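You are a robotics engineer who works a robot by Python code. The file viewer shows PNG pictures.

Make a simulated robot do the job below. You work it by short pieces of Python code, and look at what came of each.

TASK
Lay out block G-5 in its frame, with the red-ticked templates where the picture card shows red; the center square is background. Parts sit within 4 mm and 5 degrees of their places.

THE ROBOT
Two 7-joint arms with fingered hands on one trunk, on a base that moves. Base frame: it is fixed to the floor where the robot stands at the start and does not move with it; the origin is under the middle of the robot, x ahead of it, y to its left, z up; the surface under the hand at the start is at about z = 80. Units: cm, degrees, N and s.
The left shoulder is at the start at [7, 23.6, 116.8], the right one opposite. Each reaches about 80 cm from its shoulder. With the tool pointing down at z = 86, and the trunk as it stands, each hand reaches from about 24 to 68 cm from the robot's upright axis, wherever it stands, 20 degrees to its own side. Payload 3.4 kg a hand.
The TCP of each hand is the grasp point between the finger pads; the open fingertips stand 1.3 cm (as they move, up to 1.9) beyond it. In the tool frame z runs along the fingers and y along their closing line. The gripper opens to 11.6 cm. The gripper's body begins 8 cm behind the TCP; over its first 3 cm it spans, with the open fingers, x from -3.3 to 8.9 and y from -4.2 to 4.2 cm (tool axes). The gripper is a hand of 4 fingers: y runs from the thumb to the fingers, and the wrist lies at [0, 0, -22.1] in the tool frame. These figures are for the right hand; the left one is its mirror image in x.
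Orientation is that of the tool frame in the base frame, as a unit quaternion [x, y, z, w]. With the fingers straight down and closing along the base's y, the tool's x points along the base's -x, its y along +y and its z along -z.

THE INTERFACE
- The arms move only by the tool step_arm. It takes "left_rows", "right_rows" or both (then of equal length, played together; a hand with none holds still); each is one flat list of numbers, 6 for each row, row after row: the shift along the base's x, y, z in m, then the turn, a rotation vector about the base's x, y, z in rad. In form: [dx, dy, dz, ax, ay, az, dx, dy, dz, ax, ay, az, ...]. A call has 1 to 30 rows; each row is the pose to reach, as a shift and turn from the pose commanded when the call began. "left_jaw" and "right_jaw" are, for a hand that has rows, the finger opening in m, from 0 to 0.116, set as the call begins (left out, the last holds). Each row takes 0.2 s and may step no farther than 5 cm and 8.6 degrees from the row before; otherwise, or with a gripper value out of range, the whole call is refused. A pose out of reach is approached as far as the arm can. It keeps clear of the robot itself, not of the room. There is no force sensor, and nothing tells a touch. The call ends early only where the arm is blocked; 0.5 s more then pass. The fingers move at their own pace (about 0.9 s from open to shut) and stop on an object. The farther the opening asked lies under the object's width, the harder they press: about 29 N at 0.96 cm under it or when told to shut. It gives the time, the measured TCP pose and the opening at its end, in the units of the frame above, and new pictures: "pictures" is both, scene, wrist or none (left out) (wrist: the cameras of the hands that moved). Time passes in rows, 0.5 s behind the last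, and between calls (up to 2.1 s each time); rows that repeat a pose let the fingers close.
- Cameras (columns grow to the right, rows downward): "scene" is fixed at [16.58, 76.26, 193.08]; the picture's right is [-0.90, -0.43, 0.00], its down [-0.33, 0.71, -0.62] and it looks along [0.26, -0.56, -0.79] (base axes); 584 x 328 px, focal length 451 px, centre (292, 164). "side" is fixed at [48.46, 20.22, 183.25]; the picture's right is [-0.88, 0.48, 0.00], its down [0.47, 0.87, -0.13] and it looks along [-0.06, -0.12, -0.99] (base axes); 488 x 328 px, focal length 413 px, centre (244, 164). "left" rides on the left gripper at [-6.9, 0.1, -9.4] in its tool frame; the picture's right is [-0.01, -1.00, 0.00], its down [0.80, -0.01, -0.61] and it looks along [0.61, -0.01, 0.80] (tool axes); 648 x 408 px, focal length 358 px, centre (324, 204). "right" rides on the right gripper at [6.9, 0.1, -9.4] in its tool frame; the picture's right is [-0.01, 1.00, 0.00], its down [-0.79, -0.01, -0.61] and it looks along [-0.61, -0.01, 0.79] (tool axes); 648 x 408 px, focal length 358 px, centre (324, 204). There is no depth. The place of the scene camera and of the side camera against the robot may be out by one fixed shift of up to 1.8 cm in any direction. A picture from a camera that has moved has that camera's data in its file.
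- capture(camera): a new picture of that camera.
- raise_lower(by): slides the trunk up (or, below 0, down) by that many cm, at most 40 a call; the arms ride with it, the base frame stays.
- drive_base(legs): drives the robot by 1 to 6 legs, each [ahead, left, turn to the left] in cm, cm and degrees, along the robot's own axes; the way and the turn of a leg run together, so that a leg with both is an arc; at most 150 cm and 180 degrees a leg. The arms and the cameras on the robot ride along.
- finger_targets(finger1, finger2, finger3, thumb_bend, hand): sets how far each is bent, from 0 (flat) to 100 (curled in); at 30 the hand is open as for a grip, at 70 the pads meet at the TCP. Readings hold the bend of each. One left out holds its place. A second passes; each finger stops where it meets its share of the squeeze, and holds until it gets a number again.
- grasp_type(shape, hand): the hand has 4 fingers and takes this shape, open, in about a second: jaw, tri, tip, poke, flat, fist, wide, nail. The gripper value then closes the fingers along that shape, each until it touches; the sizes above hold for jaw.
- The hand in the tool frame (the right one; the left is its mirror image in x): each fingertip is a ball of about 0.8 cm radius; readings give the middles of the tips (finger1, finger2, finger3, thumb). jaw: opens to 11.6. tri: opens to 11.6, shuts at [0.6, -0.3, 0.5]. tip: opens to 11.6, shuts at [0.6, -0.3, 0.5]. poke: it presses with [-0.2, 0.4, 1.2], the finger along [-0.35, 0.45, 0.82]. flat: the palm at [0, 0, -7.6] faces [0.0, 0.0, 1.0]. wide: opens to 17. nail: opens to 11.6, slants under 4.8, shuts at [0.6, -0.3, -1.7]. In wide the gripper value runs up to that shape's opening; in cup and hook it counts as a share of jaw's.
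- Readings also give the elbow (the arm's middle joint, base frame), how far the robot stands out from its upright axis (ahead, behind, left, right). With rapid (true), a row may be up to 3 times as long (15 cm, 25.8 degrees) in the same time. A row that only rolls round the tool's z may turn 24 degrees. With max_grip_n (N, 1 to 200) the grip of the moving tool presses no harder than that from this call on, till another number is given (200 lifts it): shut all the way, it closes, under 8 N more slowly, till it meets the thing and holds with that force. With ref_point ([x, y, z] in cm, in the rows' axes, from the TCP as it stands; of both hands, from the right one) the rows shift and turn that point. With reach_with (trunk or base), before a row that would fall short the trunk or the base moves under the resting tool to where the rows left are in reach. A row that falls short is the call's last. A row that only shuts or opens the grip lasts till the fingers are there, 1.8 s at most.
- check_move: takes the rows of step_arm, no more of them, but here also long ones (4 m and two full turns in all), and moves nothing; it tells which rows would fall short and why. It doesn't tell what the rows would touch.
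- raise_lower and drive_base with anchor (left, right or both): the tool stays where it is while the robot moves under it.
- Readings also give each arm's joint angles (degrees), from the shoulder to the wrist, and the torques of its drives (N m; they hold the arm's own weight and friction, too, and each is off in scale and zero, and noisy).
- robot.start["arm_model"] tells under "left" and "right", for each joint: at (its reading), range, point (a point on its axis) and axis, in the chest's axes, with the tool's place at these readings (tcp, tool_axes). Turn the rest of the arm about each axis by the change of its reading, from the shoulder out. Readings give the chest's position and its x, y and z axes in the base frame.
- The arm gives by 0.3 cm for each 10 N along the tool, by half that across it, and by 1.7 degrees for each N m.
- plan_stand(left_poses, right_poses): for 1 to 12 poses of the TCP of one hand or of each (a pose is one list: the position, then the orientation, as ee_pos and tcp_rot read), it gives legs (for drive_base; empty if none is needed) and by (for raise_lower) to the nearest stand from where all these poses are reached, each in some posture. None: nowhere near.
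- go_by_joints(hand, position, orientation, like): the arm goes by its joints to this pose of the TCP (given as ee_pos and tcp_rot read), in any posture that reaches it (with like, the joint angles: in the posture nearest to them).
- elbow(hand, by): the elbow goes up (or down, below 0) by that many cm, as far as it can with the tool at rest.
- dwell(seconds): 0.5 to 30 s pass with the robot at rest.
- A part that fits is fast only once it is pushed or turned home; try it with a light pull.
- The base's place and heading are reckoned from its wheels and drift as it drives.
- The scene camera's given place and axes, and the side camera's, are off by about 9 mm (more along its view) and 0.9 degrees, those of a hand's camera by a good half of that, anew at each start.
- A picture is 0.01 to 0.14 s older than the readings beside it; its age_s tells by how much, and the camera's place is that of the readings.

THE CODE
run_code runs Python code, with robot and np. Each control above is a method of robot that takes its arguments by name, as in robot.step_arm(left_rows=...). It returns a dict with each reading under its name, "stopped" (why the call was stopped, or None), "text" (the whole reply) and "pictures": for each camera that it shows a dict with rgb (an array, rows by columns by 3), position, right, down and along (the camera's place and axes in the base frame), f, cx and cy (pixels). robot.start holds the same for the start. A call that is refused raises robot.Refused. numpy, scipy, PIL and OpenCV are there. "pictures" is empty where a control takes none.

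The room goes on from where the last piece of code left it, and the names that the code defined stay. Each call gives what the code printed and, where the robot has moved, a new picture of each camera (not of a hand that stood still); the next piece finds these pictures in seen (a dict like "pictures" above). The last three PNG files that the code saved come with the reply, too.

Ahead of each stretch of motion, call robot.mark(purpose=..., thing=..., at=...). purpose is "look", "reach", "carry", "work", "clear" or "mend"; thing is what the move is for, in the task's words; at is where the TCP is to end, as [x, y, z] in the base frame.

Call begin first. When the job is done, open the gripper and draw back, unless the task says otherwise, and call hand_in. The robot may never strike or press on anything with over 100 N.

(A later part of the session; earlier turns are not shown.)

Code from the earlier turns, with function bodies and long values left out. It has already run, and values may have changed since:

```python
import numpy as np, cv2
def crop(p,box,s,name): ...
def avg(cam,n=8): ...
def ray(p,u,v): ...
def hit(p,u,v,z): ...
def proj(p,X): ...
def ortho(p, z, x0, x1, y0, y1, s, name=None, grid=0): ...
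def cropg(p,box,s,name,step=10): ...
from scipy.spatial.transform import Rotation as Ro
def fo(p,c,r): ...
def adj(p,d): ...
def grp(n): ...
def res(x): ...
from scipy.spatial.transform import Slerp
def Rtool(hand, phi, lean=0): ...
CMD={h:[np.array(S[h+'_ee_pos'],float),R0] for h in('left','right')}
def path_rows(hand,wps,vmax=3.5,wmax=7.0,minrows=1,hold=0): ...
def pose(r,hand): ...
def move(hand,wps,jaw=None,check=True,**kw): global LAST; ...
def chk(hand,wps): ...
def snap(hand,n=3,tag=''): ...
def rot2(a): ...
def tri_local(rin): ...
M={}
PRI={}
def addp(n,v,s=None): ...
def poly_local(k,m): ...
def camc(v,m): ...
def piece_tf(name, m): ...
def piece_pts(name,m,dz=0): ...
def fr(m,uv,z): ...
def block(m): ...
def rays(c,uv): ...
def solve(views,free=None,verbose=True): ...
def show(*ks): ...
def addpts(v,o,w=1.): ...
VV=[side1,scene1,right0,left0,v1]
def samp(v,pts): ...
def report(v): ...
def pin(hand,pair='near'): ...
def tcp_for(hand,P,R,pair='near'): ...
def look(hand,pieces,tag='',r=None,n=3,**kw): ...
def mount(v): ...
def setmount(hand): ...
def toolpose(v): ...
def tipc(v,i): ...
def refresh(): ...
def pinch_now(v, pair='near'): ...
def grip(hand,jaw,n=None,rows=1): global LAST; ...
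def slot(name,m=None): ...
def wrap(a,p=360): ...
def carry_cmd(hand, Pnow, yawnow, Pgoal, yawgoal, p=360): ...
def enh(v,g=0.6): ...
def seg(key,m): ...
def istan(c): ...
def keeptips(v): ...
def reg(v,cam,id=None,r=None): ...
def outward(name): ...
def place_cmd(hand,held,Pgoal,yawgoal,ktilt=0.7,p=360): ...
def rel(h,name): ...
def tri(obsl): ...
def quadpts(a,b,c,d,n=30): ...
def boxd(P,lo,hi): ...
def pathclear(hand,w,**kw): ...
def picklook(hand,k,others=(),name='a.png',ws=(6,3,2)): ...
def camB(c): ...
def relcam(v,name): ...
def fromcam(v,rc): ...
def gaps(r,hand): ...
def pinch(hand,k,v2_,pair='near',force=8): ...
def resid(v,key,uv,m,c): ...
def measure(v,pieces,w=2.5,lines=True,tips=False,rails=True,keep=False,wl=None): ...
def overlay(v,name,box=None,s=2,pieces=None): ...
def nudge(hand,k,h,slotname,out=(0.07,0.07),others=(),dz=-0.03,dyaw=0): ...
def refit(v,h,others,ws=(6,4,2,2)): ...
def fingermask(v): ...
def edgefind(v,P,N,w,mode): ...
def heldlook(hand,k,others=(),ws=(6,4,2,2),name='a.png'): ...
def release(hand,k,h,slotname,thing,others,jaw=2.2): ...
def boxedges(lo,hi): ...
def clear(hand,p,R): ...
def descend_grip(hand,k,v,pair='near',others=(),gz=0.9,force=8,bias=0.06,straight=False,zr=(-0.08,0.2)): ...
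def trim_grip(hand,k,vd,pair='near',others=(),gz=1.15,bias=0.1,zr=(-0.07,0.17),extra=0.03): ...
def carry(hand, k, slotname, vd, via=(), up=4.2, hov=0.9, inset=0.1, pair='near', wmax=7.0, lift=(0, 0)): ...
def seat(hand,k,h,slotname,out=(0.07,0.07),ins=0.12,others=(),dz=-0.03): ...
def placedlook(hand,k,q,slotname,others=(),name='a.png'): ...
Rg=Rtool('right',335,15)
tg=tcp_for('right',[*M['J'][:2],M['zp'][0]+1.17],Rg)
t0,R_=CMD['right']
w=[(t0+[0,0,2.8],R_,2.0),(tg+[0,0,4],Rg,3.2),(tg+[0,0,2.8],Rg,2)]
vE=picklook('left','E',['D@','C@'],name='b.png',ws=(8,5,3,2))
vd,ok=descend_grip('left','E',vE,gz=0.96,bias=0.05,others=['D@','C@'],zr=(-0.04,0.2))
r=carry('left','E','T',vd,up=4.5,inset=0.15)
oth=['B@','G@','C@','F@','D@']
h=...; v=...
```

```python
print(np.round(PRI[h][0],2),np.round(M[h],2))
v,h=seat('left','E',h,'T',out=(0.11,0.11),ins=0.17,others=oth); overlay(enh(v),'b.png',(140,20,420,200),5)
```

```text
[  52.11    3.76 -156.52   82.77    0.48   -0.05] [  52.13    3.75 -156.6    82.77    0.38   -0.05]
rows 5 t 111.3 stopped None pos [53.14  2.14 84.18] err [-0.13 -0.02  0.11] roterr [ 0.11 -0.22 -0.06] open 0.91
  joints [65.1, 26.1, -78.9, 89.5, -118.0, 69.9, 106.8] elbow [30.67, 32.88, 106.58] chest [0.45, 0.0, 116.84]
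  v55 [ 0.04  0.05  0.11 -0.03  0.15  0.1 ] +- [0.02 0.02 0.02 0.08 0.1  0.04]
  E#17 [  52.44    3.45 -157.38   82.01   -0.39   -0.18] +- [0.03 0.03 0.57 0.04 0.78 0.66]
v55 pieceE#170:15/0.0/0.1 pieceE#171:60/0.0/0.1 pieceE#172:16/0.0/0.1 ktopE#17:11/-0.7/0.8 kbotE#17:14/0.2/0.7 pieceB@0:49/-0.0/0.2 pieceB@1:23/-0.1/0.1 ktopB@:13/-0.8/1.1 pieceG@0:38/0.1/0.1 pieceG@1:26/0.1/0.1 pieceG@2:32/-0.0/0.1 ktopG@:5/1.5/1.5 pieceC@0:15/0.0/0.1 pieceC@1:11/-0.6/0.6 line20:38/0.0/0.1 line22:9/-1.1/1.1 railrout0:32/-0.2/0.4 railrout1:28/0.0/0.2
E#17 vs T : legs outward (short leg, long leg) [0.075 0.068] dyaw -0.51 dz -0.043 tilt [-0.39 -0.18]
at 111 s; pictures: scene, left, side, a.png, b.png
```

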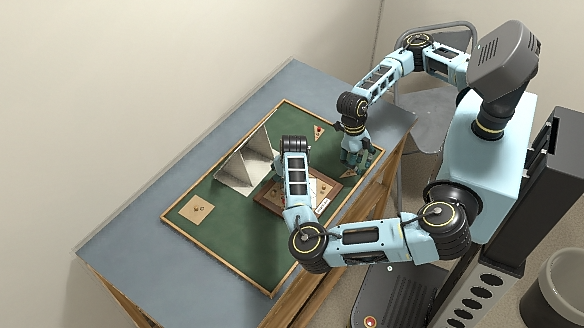

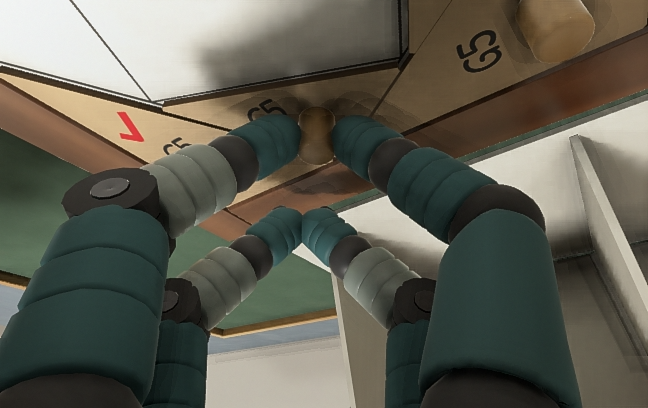

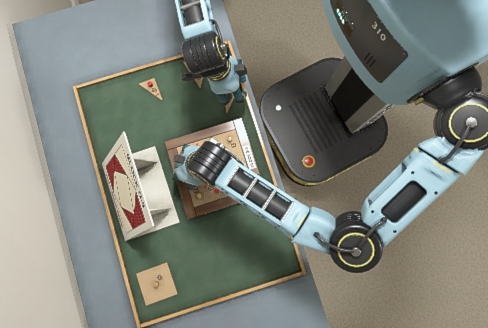

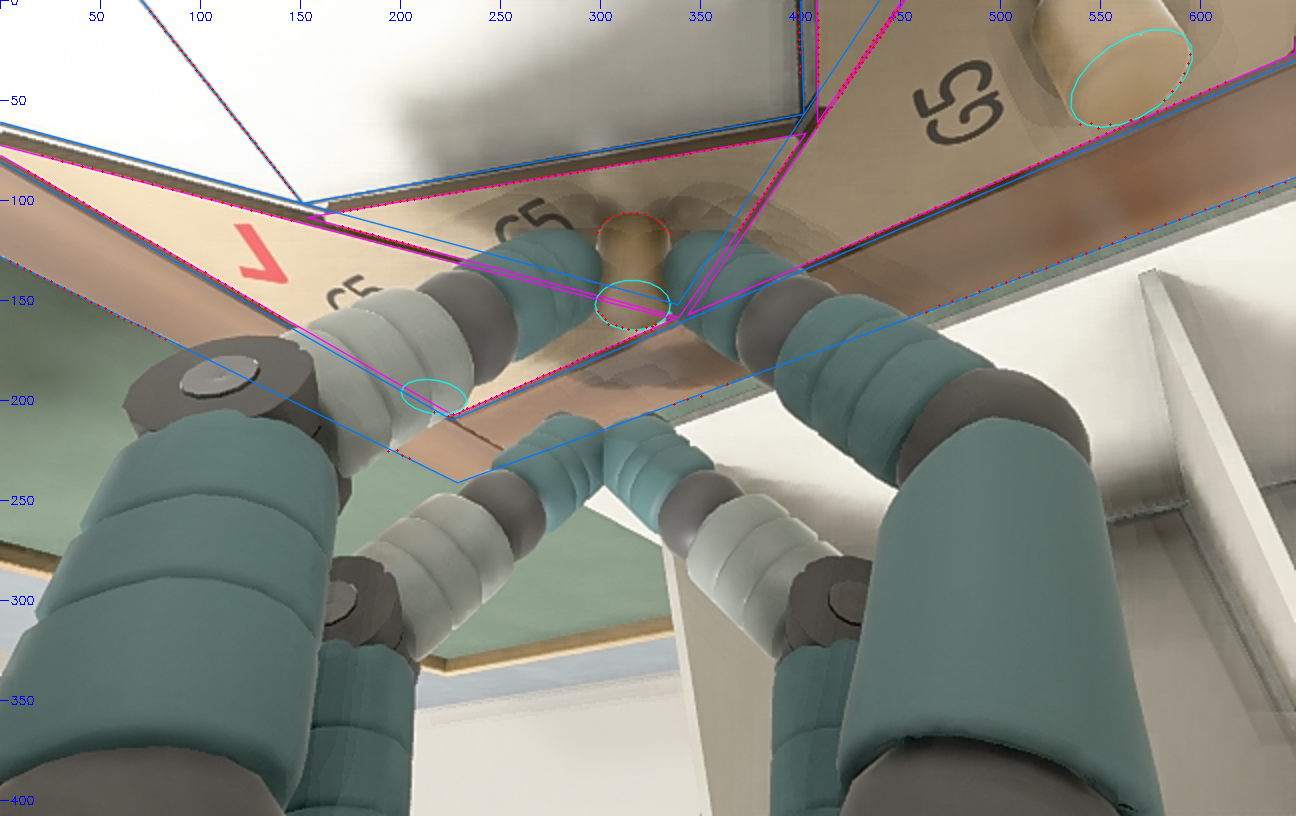

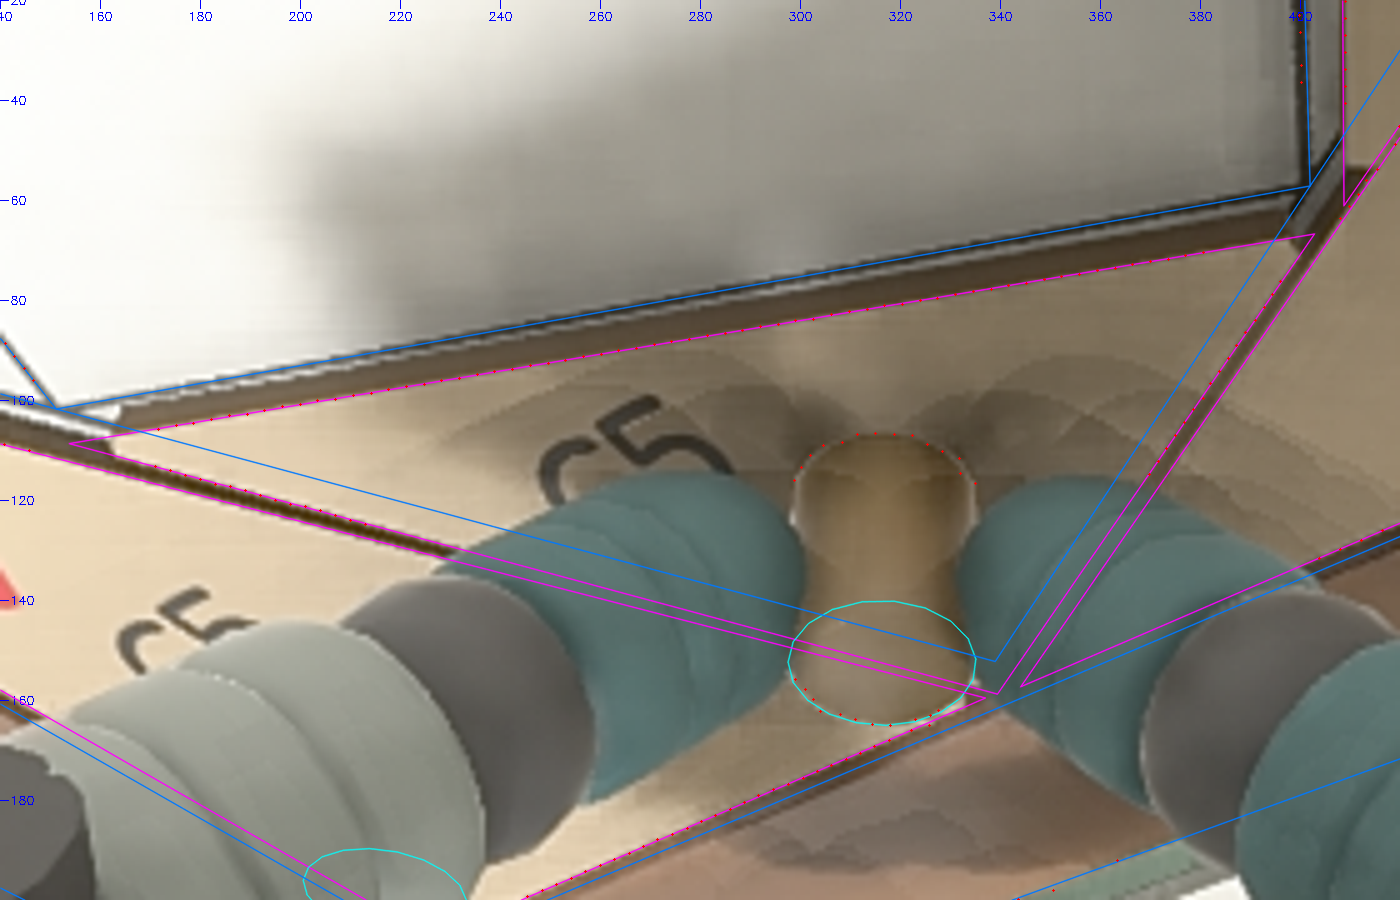

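```python
v,h=nudge('left','E',h,'T',out=(0.125,0.125),others=oth,dz=-0.03)
Pg,yg=slot('T'); d=rot2(-yg)@(M[h][:2]-Pg[:2])
if min(-d[0],d[1])>0.04 and abs(M[h][3]-Pg[2])<0.1:
    v=release('left','E',h,'T',"small plain G5 template in the far triangle",oth)
RgA=Rtool('left',0,-35); tgA=tcp_for('left',[*M['A'][:2],M['zp'][0]+1.0],RgA,'far'); t0,R_=CMD['left']; sl=Slerp([0,1],Ro.concatenate([R_,RgA]))
wA=[(t0+[0,0,3],R_,2.0),(np.array([53,20,89.]),sl(0.5),3.5),(tgA+[-2,0,4.5],RgA,3.5),(tgA+[0,0,3],RgA,2)]
print(pathclear('left',wA,wmax=7.5),chk('left',wA+[(tgA,RgA)]))
```

```text
rows 1 t 111.9 stopped None pos [53.12  2.15 84.13] err [-0.23  0.01  0.05] roterr [ 0.05 -0.16 -0.07] open 0.91
  joints [65.1, 25.8, -78.9, 89.3, -118.1, 70.0, 107.2] elbow [30.68, 33.05, 106.11] chest [0.45, -0.01, 116.84]
  v56 [-0.02  0.04 -0.01 -0.05  0.09  0.03] +- [0.02 0.02 0.02 0.08 0.1  0.04]
  E#18 [  52.52    3.4  -156.98   82.01   -0.07   -0.18] +- [0.03 0.03 0.55 0.04 0.74 0.66]
v56 pieceE#180:15/-0.0/0.1 pieceE#181:60/-0.0/0.1 pieceE#182:16/-0.0/0.1 ktopE#18:8/0.1/0.3 kbotE#18:14/0.0/0.5 pieceB@0:50/-0.0/0.1 pieceB@1:23/-0.1/0.2 ktopB@:11/-1.1/1.4 pieceG@0:39/0.0/0.1 pieceG@1:27/0.1/0.1 pieceG@2:30/-0.0/0.1 pieceC@0:15/0.0/0.1 pieceC@1:10/-0.4/0.4 line20:36/0.0/0.0 line22:6/-1.2/1.2 railrout0:34/-0.4/0.4 railrout1:27/0.0/0.1
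E#18 vs T : legs outward (short leg, long leg) [0.129 0.142] dyaw -0.11 dz -0.046 tilt [-0.07 -0.18]
t 113.2 None open 2.25 [63.0, 62.0, 62.0, 62.0] [[-1.9, 1.81, 0.38], [1.93, 1.85, 0.56], [1.91, -1.97, 0.54], [-1.83, -1.79, 0.38]] [53.13, 2.15, 84.15]
E@ vs T : legs outward (short leg, long leg) [0.1 0.1] dyaw -0.31 
v57 pieceE@0:21/-0.3/0.3 pieceE@1:60/-0.3/0.3 pieceE@2:15/-0.1/0.1 ktopE@:14/-0.2/0.9 kbotE@:14/-0.1/0.1 pieceB@0:49/0.1/0.1 pieceB@1:44/0.1/0.1 pieceG@0:37/-0.0/0.1 pieceG@1:42/-0.1/0.1 pieceG@2:32/-0.1/0.1 ktopG@:8/-0.5/0.6 pieceC@0:14/-0.0/0.1 pieceC@1:10/-0.2/0.2 line20:36/0.0/0.0 railrout0:42/-0.0/0.3 railrout1:28/0.1/0.1
(np.float64(2.0), np.float64(2.22))
[5.1 5.5 6.  5.6 5.3 5.2 5.3 5.8 6.7 7.8 9.1 9.4 8.3 7.3 6.3 5.6 5.1 4.8
 4.9 5.2 5.7 5.9 5.9] every row is in reach
left fingertips at the last pose, as now bent (base frame): [[75.3, 25.6, 84.2], [72.3, 25.6, 81.9], [72.3, 21.8, 81.9], [75.3, 21.8, 84.1]]
at 113 s; pictures: scene, left, side, a.png, b.png
```

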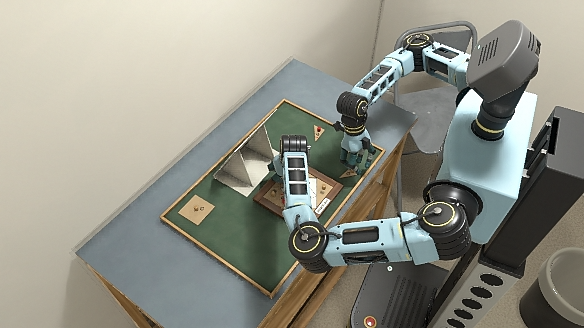

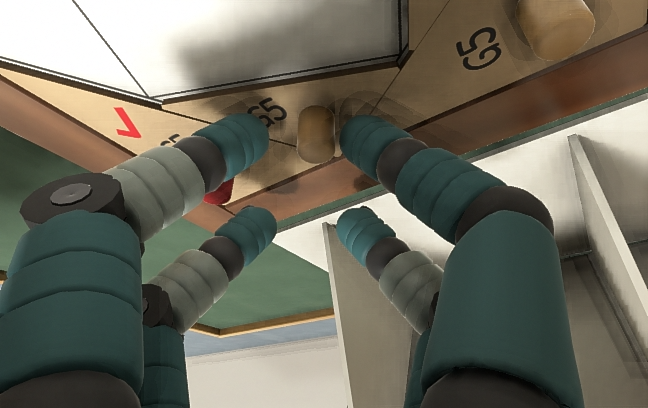

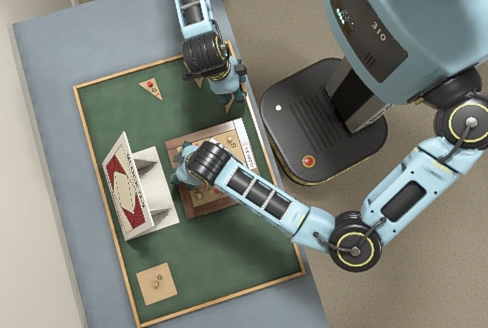

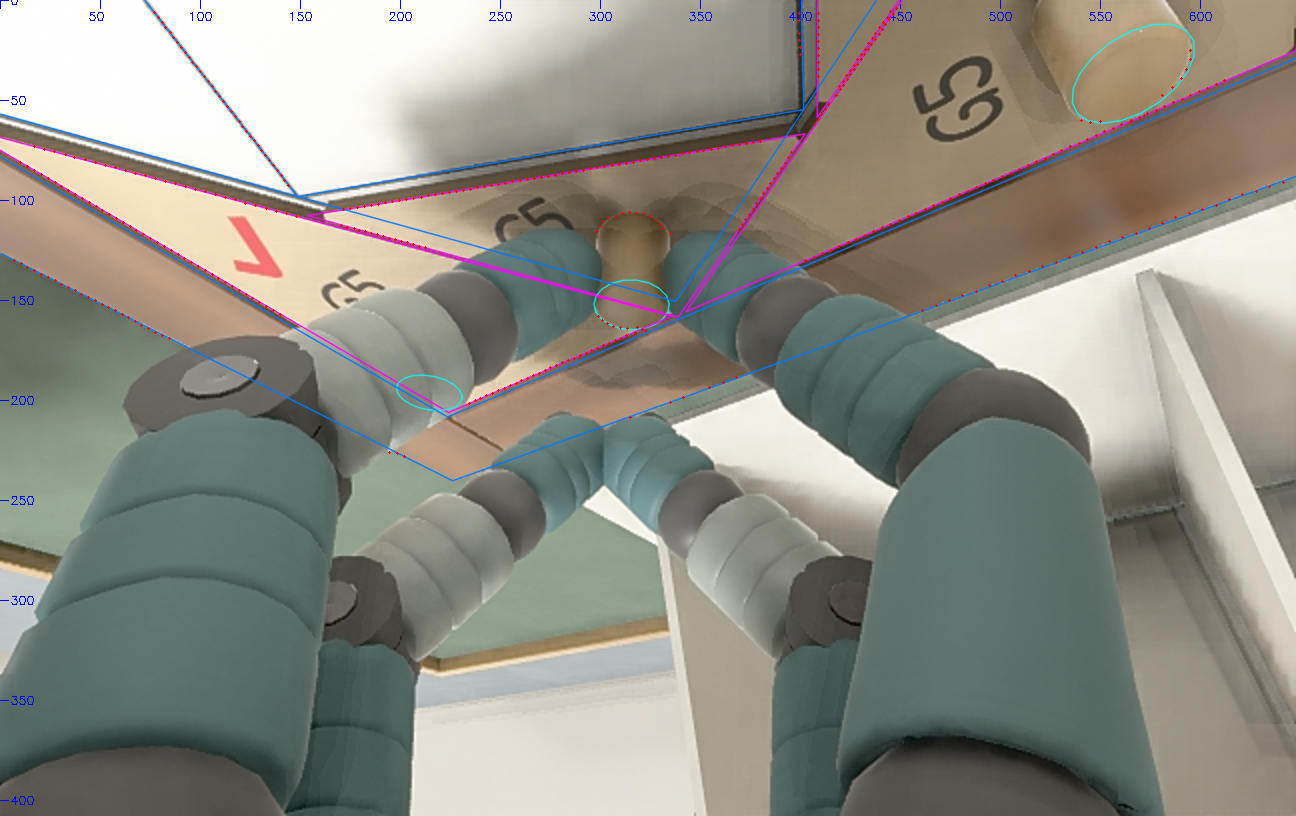

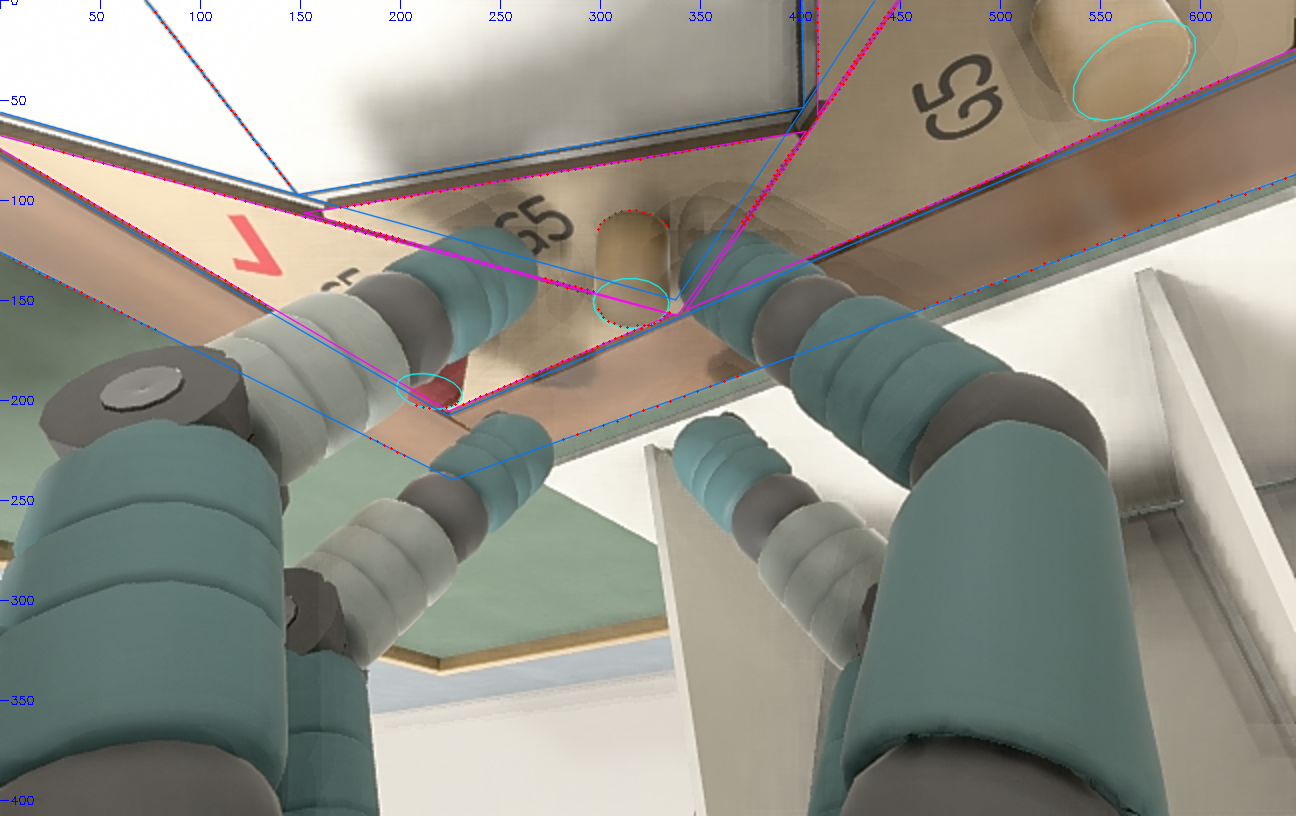

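```python
robot.mark(purpose="reach",thing="center square G5 template",at=[float(a) for a in tgA+[0,0,3]])
r=move('left',wA,jaw=2.6,wmax=7.5); print(r['left_fingertips'])
vA=picklook('left','A',[],ws=(8,5,3,2)); print(pinch_now(vA,'far'))
```

```text
rows 23 t 118.5 stopped None pos [73.53 23.69 86.35] err [-0.15 -0.04 -0.01] roterr [0.04 0.09 0.25] open 2.56
  joints [78.2, 26.3, -91.7, 49.8, -112.5, 46.8, -56.7] elbow [32.23, 33.0, 111.14] chest [0.37, -0.05, 116.75]
[[-1.93, 2.08, 0.36], [1.93, 2.11, 0.48], [1.92, -2.1, 0.43], [-1.84, -2.11, 0.36]]
  A [72.41 23.73 -8.19] +- [0.02 0.01 0.15]
  v58 [ 0.03  0.01 -0.01 -0.01  0.02 -0.01] +- [0.04 0.04 0.02 0.13 0.13 0.13]
moved [ 0.    0.   -0.03] pinch [75.2  23.78 87.12]
v58 pieceA0:27/0.0/0.1 pieceA1:11/-0.1/0.1 pieceA2:43/-0.0/0.1 pieceA3:12/-0.0/0.1 ktopA:14/0.0/0.2 kbotA:14/0.4/0.4
[72.07816549 23.77396376 84.9498238 ]
at 119 s; pictures: scene, left, side, a.png
```

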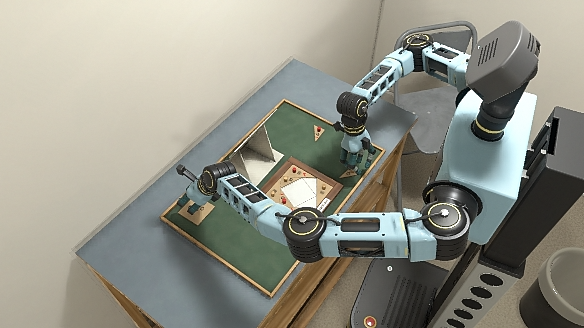

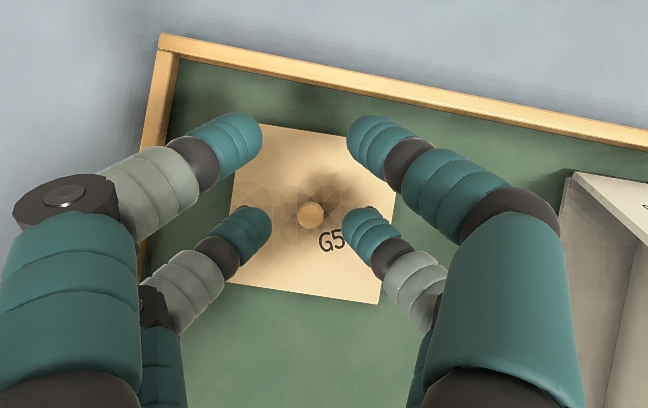

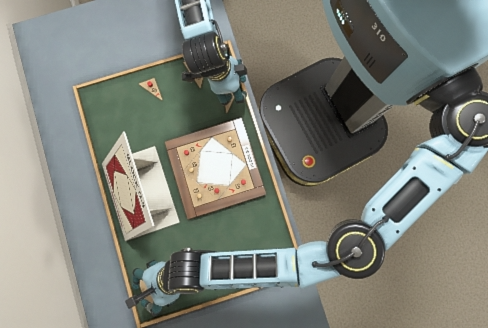

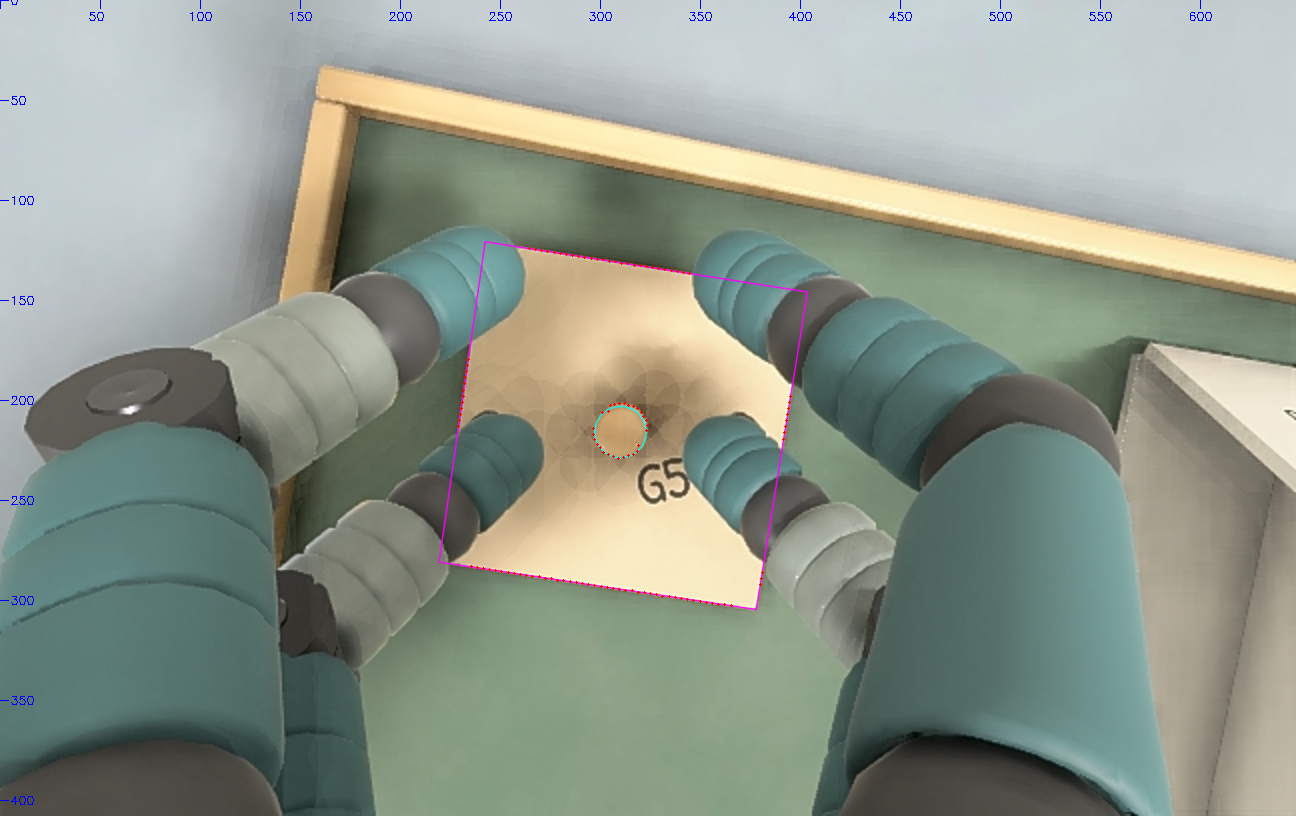

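```python
vJ=picklook('right','J',['F@'],name='b.png',ws=(8,5,3,2))
robot.mark(purpose="reach",thing="small plain G5 template (right)",at=[float(a) for a in CMD['right'][0]-[0,0,2.8]])
vd,ok=descend_grip('right','J',vJ,gz=1.2,bias=0.08,others=['F@'],zr=(-0.09,0.13)); print(ok)
```

```text
J [35.14 -9.66 38.03] +- [0.   0.   0.07]
  v59 [-0.06 -0.03  0.05 -0.01  0.01  0.1 ] +- [0.03 0.03 0.02 0.13 0.11 0.06]
moved [-0.   -0.   -0.01] pinch [35.06 -9.72 84.76]
v59 pieceJ0:52/-0.2/0.2 pieceJ1:57/-0.1/0.1 pieceJ2:35/-0.0/0.0 ktopJ:13/-0.4/0.5 kbotJ:14/0.1/0.4 pieceF@0:10/0.0/0.1 pieceF@2:17/-0.0/0.1 railrout2:39/0.2/0.2
rows 4 t 120.4 stopped None pos [33.51 -9.08 82.96] err [-0.25 -0.17 -0.08] roterr [-0.13  0.09 -0.02] open 2.02
  joints [65.6, 41.8, -86.4, 115.2, -97.1, 84.2, 7.3] elbow [27.51, -39.83, 107.59] chest [0.38, -0.06, 116.75]
pinch error [-0.05 -0.05  0.04] edge pts 124
  v60 [-0.1   0.03  0.02  0.   -0.05  0.1 ] +- [0.03 0.03 0.03 0.14 0.13 0.07]
v60 pieceJ0:27/-0.0/0.1 pieceJ1:60/0.0/0.1 pieceJ2:37/-0.0/0.1 ktopJ:14/-0.1/0.1 kbotJ:14/-0.2/0.6 railrout2:11/0.4/0.4
t 122.0 None open 0.18 [66.0, 71.0, 71.0, 70.0] [[1.88, 1.27, 0.44], [-1.96, 0.61, 0.31], [-1.83, -0.6, 0.3], [1.92, -0.98, 0.44]] [33.47, -9.03, 82.91]
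gaps near, far (np.float64(0.65), np.float64(-0.39))
True
at 122 s; pictures: scene, right, side, b.png, a.png
```

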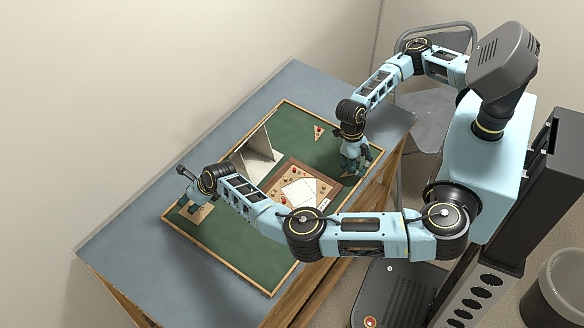

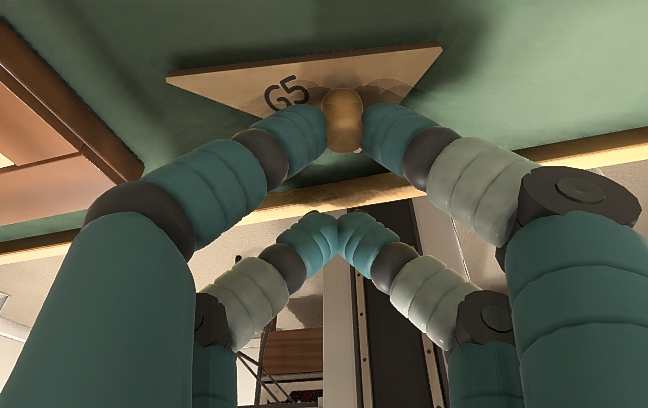

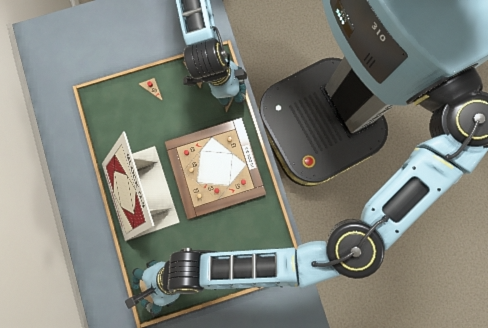

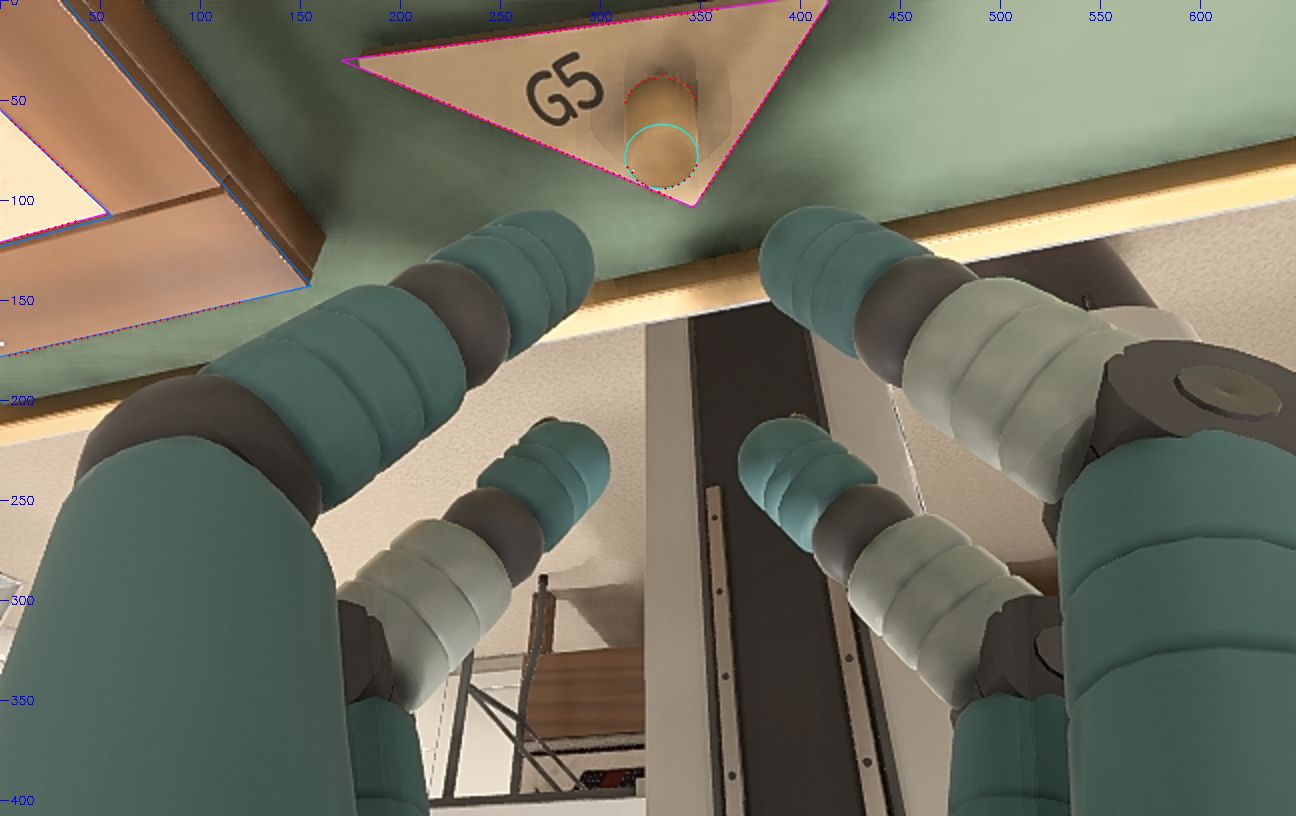

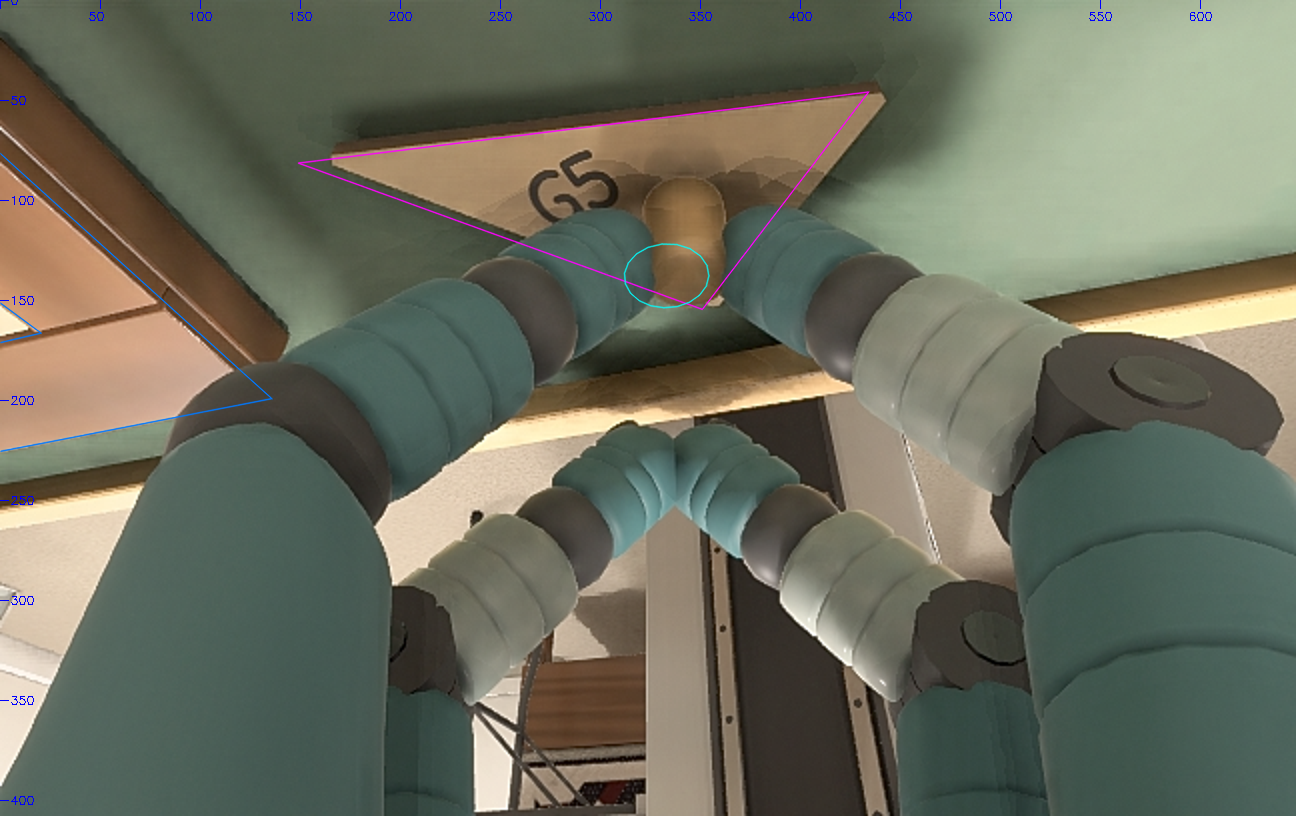

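```python
robot.mark(purpose="carry",thing="small plain G5 template to the near triangle of the block",at=[float(a) for a in tcp_for('right',slot('B')[0]+[0,0,1.2],Rtool('right',320,15))])
r=carry('right','J','B',vd,up=4.6,inset=0.2,hov=0.85)
oth=['D@','F@','C@']
if r: v,h=heldlook('right','J',oth); rel(h,'B'); print(np.round(PRI[h][0],2)); overlay(enh(v),'b.png',(150,0,470,200),4)
```

```text
shift in grip [-0.1  -0.28 -0.47]
card clearance hand 9.7 piece 15.1 every row is in reach
rows 5 t 123.5 stopped None pos [33.55 -9.1  87.01] err [-0.21 -0.19 -0.07] roterr [-0.16 -0.02 -0.03] open 0.18
  joints [68.9, 42.4, -83.1, 118.1, -92.5, 88.1, 9.4] elbow [27.75, -39.97, 108.96] chest [0.38, -0.06, 116.75]
gaps (np.float64(0.65), np.float64(-0.39))
rows 9 t 126.2 stopped None pos [40.93  8.92 85.01] err [-0.29  0.05 -0.07] roterr [ 0.07  0.24 -0.06] open 0.18
  joints [70.7, 4.1, -85.0, 76.5, -95.4, 83.5, 20.1] elbow [32.75, -22.77, 108.07] chest [0.45, 0.19, 116.91]
gaps (np.float64(0.65), np.float64(-0.39))
  v63 [-0.18  0.03  0.06  0.02 -0.04  0.1 ] +- [0.02 0.02 0.01 0.09 0.1  0.04]
  J#19 [42.21  7.78 22.79 82.83  0.4   0.02] +- [0.03 0.02 0.5  0.03 0.77 0.72]
v63 pieceJ#190:28/0.0/0.1 pieceJ#191:39/0.0/0.1 pieceJ#192:20/0.2/0.7 ktopJ#19:7/-0.1/0.4 kbotJ#19:14/0.6/0.6 pieceD@0:46/0.2/0.2 pieceD@1:25/-0.2/0.2 pieceD@2:8/0.0/0.1 pieceF@0:48/-0.2/0.2 pieceF@1:15/-0.2/0.2 ktopF@:7/-1.1/1.1 pieceC@1:14/-0.3/0.3 pieceC@2:39/-0.4/0.4 ktopC@:6/-0.9/0.9 line20:4/-0.1/0.2 line21:60/0.1/0.1 line22:17/-0.3/0.3 railrout2:38/0.1/0.1 railrout3:38/-0.2/0.2
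J#19 vs B : legs outward (short leg, long leg) [-0.292  0.01 ] dyaw -0.33 dz 0.775 tilt [0.4  0.02]
[42.15  7.8  23.21 82.76  0.2   0.12]
at 126 s; pictures: scene, right, side, a.png, b.png
```

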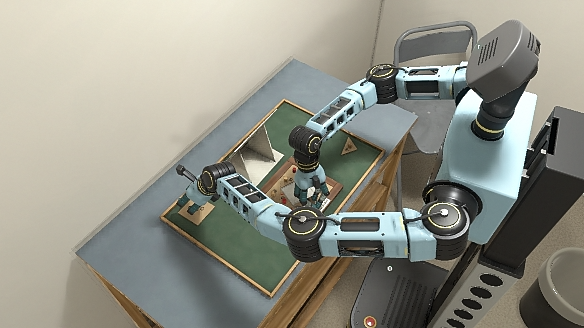

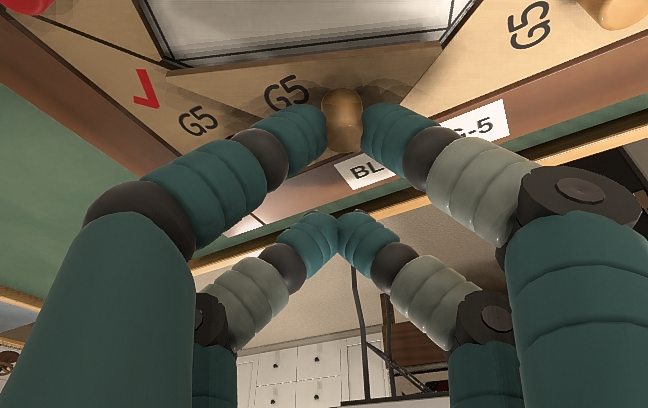

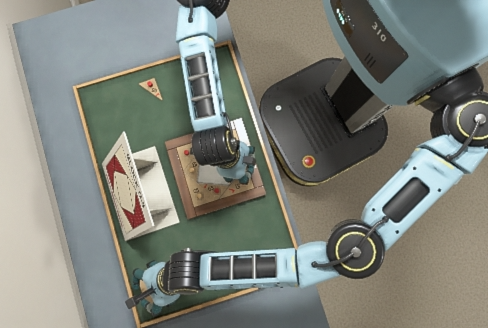

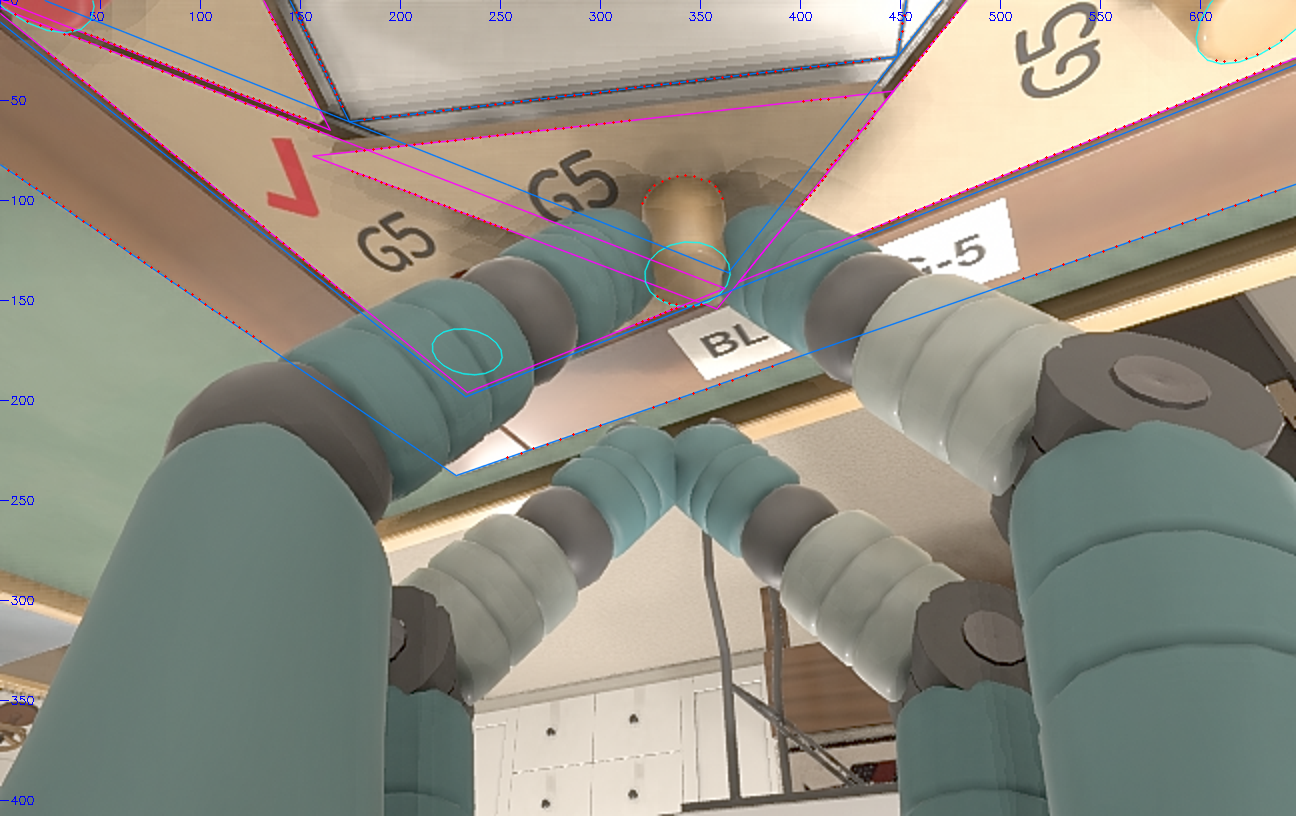

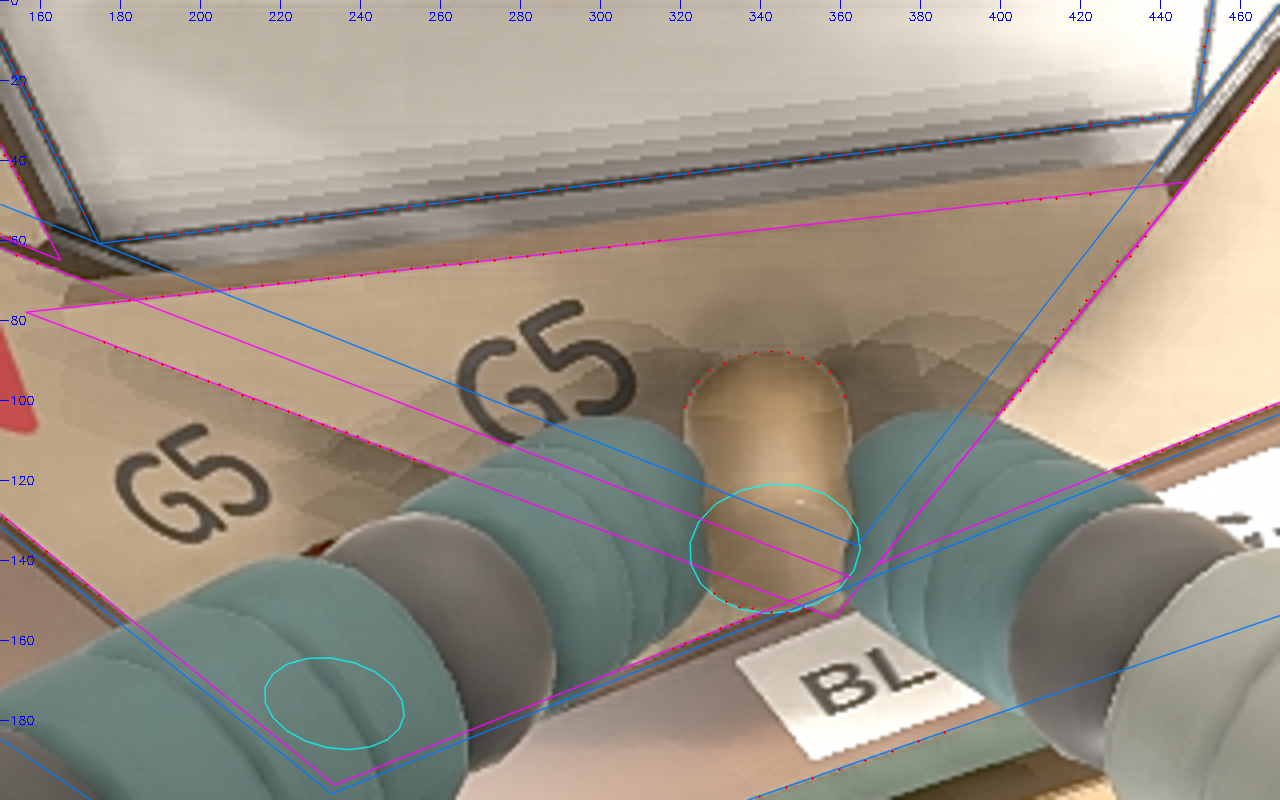

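```python
v,h=seat('right','J',h,'B',out=(0.13,0.13),ins=0.2,others=oth); overlay(enh(v),'b.png',(150,0,470,200),4)
```

```text
rows 5 t 127.5 stopped None pos [40.6   8.81 84.29] err [-0.18 -0.01  0.03] roterr [-0.09  0.05 -0.36] open 0.18
  joints [70.2, 4.4, -85.8, 77.2, -96.1, 83.0, 20.8] elbow [32.84, -22.59, 107.82] chest [0.44, 0.18, 116.91]
  v64 [-0.16  0.08  0.09 -0.01 -0.07  0.09] +- [0.02 0.01 0.01 0.08 0.1  0.04]
  J#20 [41.82  7.58 22.58 82.12 -0.1  -1.  ] +- [0.03 0.02 0.48 0.03 0.74 0.66]
v64 pieceJ#200:30/0.0/0.1 pieceJ#201:60/-0.0/0.1 pieceJ#202:12/-0.0/0.2 ktopJ#20:7/-0.2/0.4 kbotJ#20:11/0.8/0.8 pieceD@0:44/0.1/0.1 pieceD@1:27/-0.1/0.2 pieceD@2:16/0.1/0.1 pieceF@0:46/-0.3/0.3 pieceF@1:14/-0.2/0.2 pieceC@1:17/-0.3/0.3 pieceC@2:42/-0.3/0.3 line20:7/-0.1/0.2 line22:21/-0.3/0.3 railrout2:37/0.2/0.2 railrout3:31/-0.2/0.2
J#20 vs B : legs outward (short leg, long leg) [ 0.138 -0.025] dyaw -0.55 dz 0.064 tilt [-0.1 -1. ]
at 127 s; pictures: scene, right, side, a.png, b.png
```

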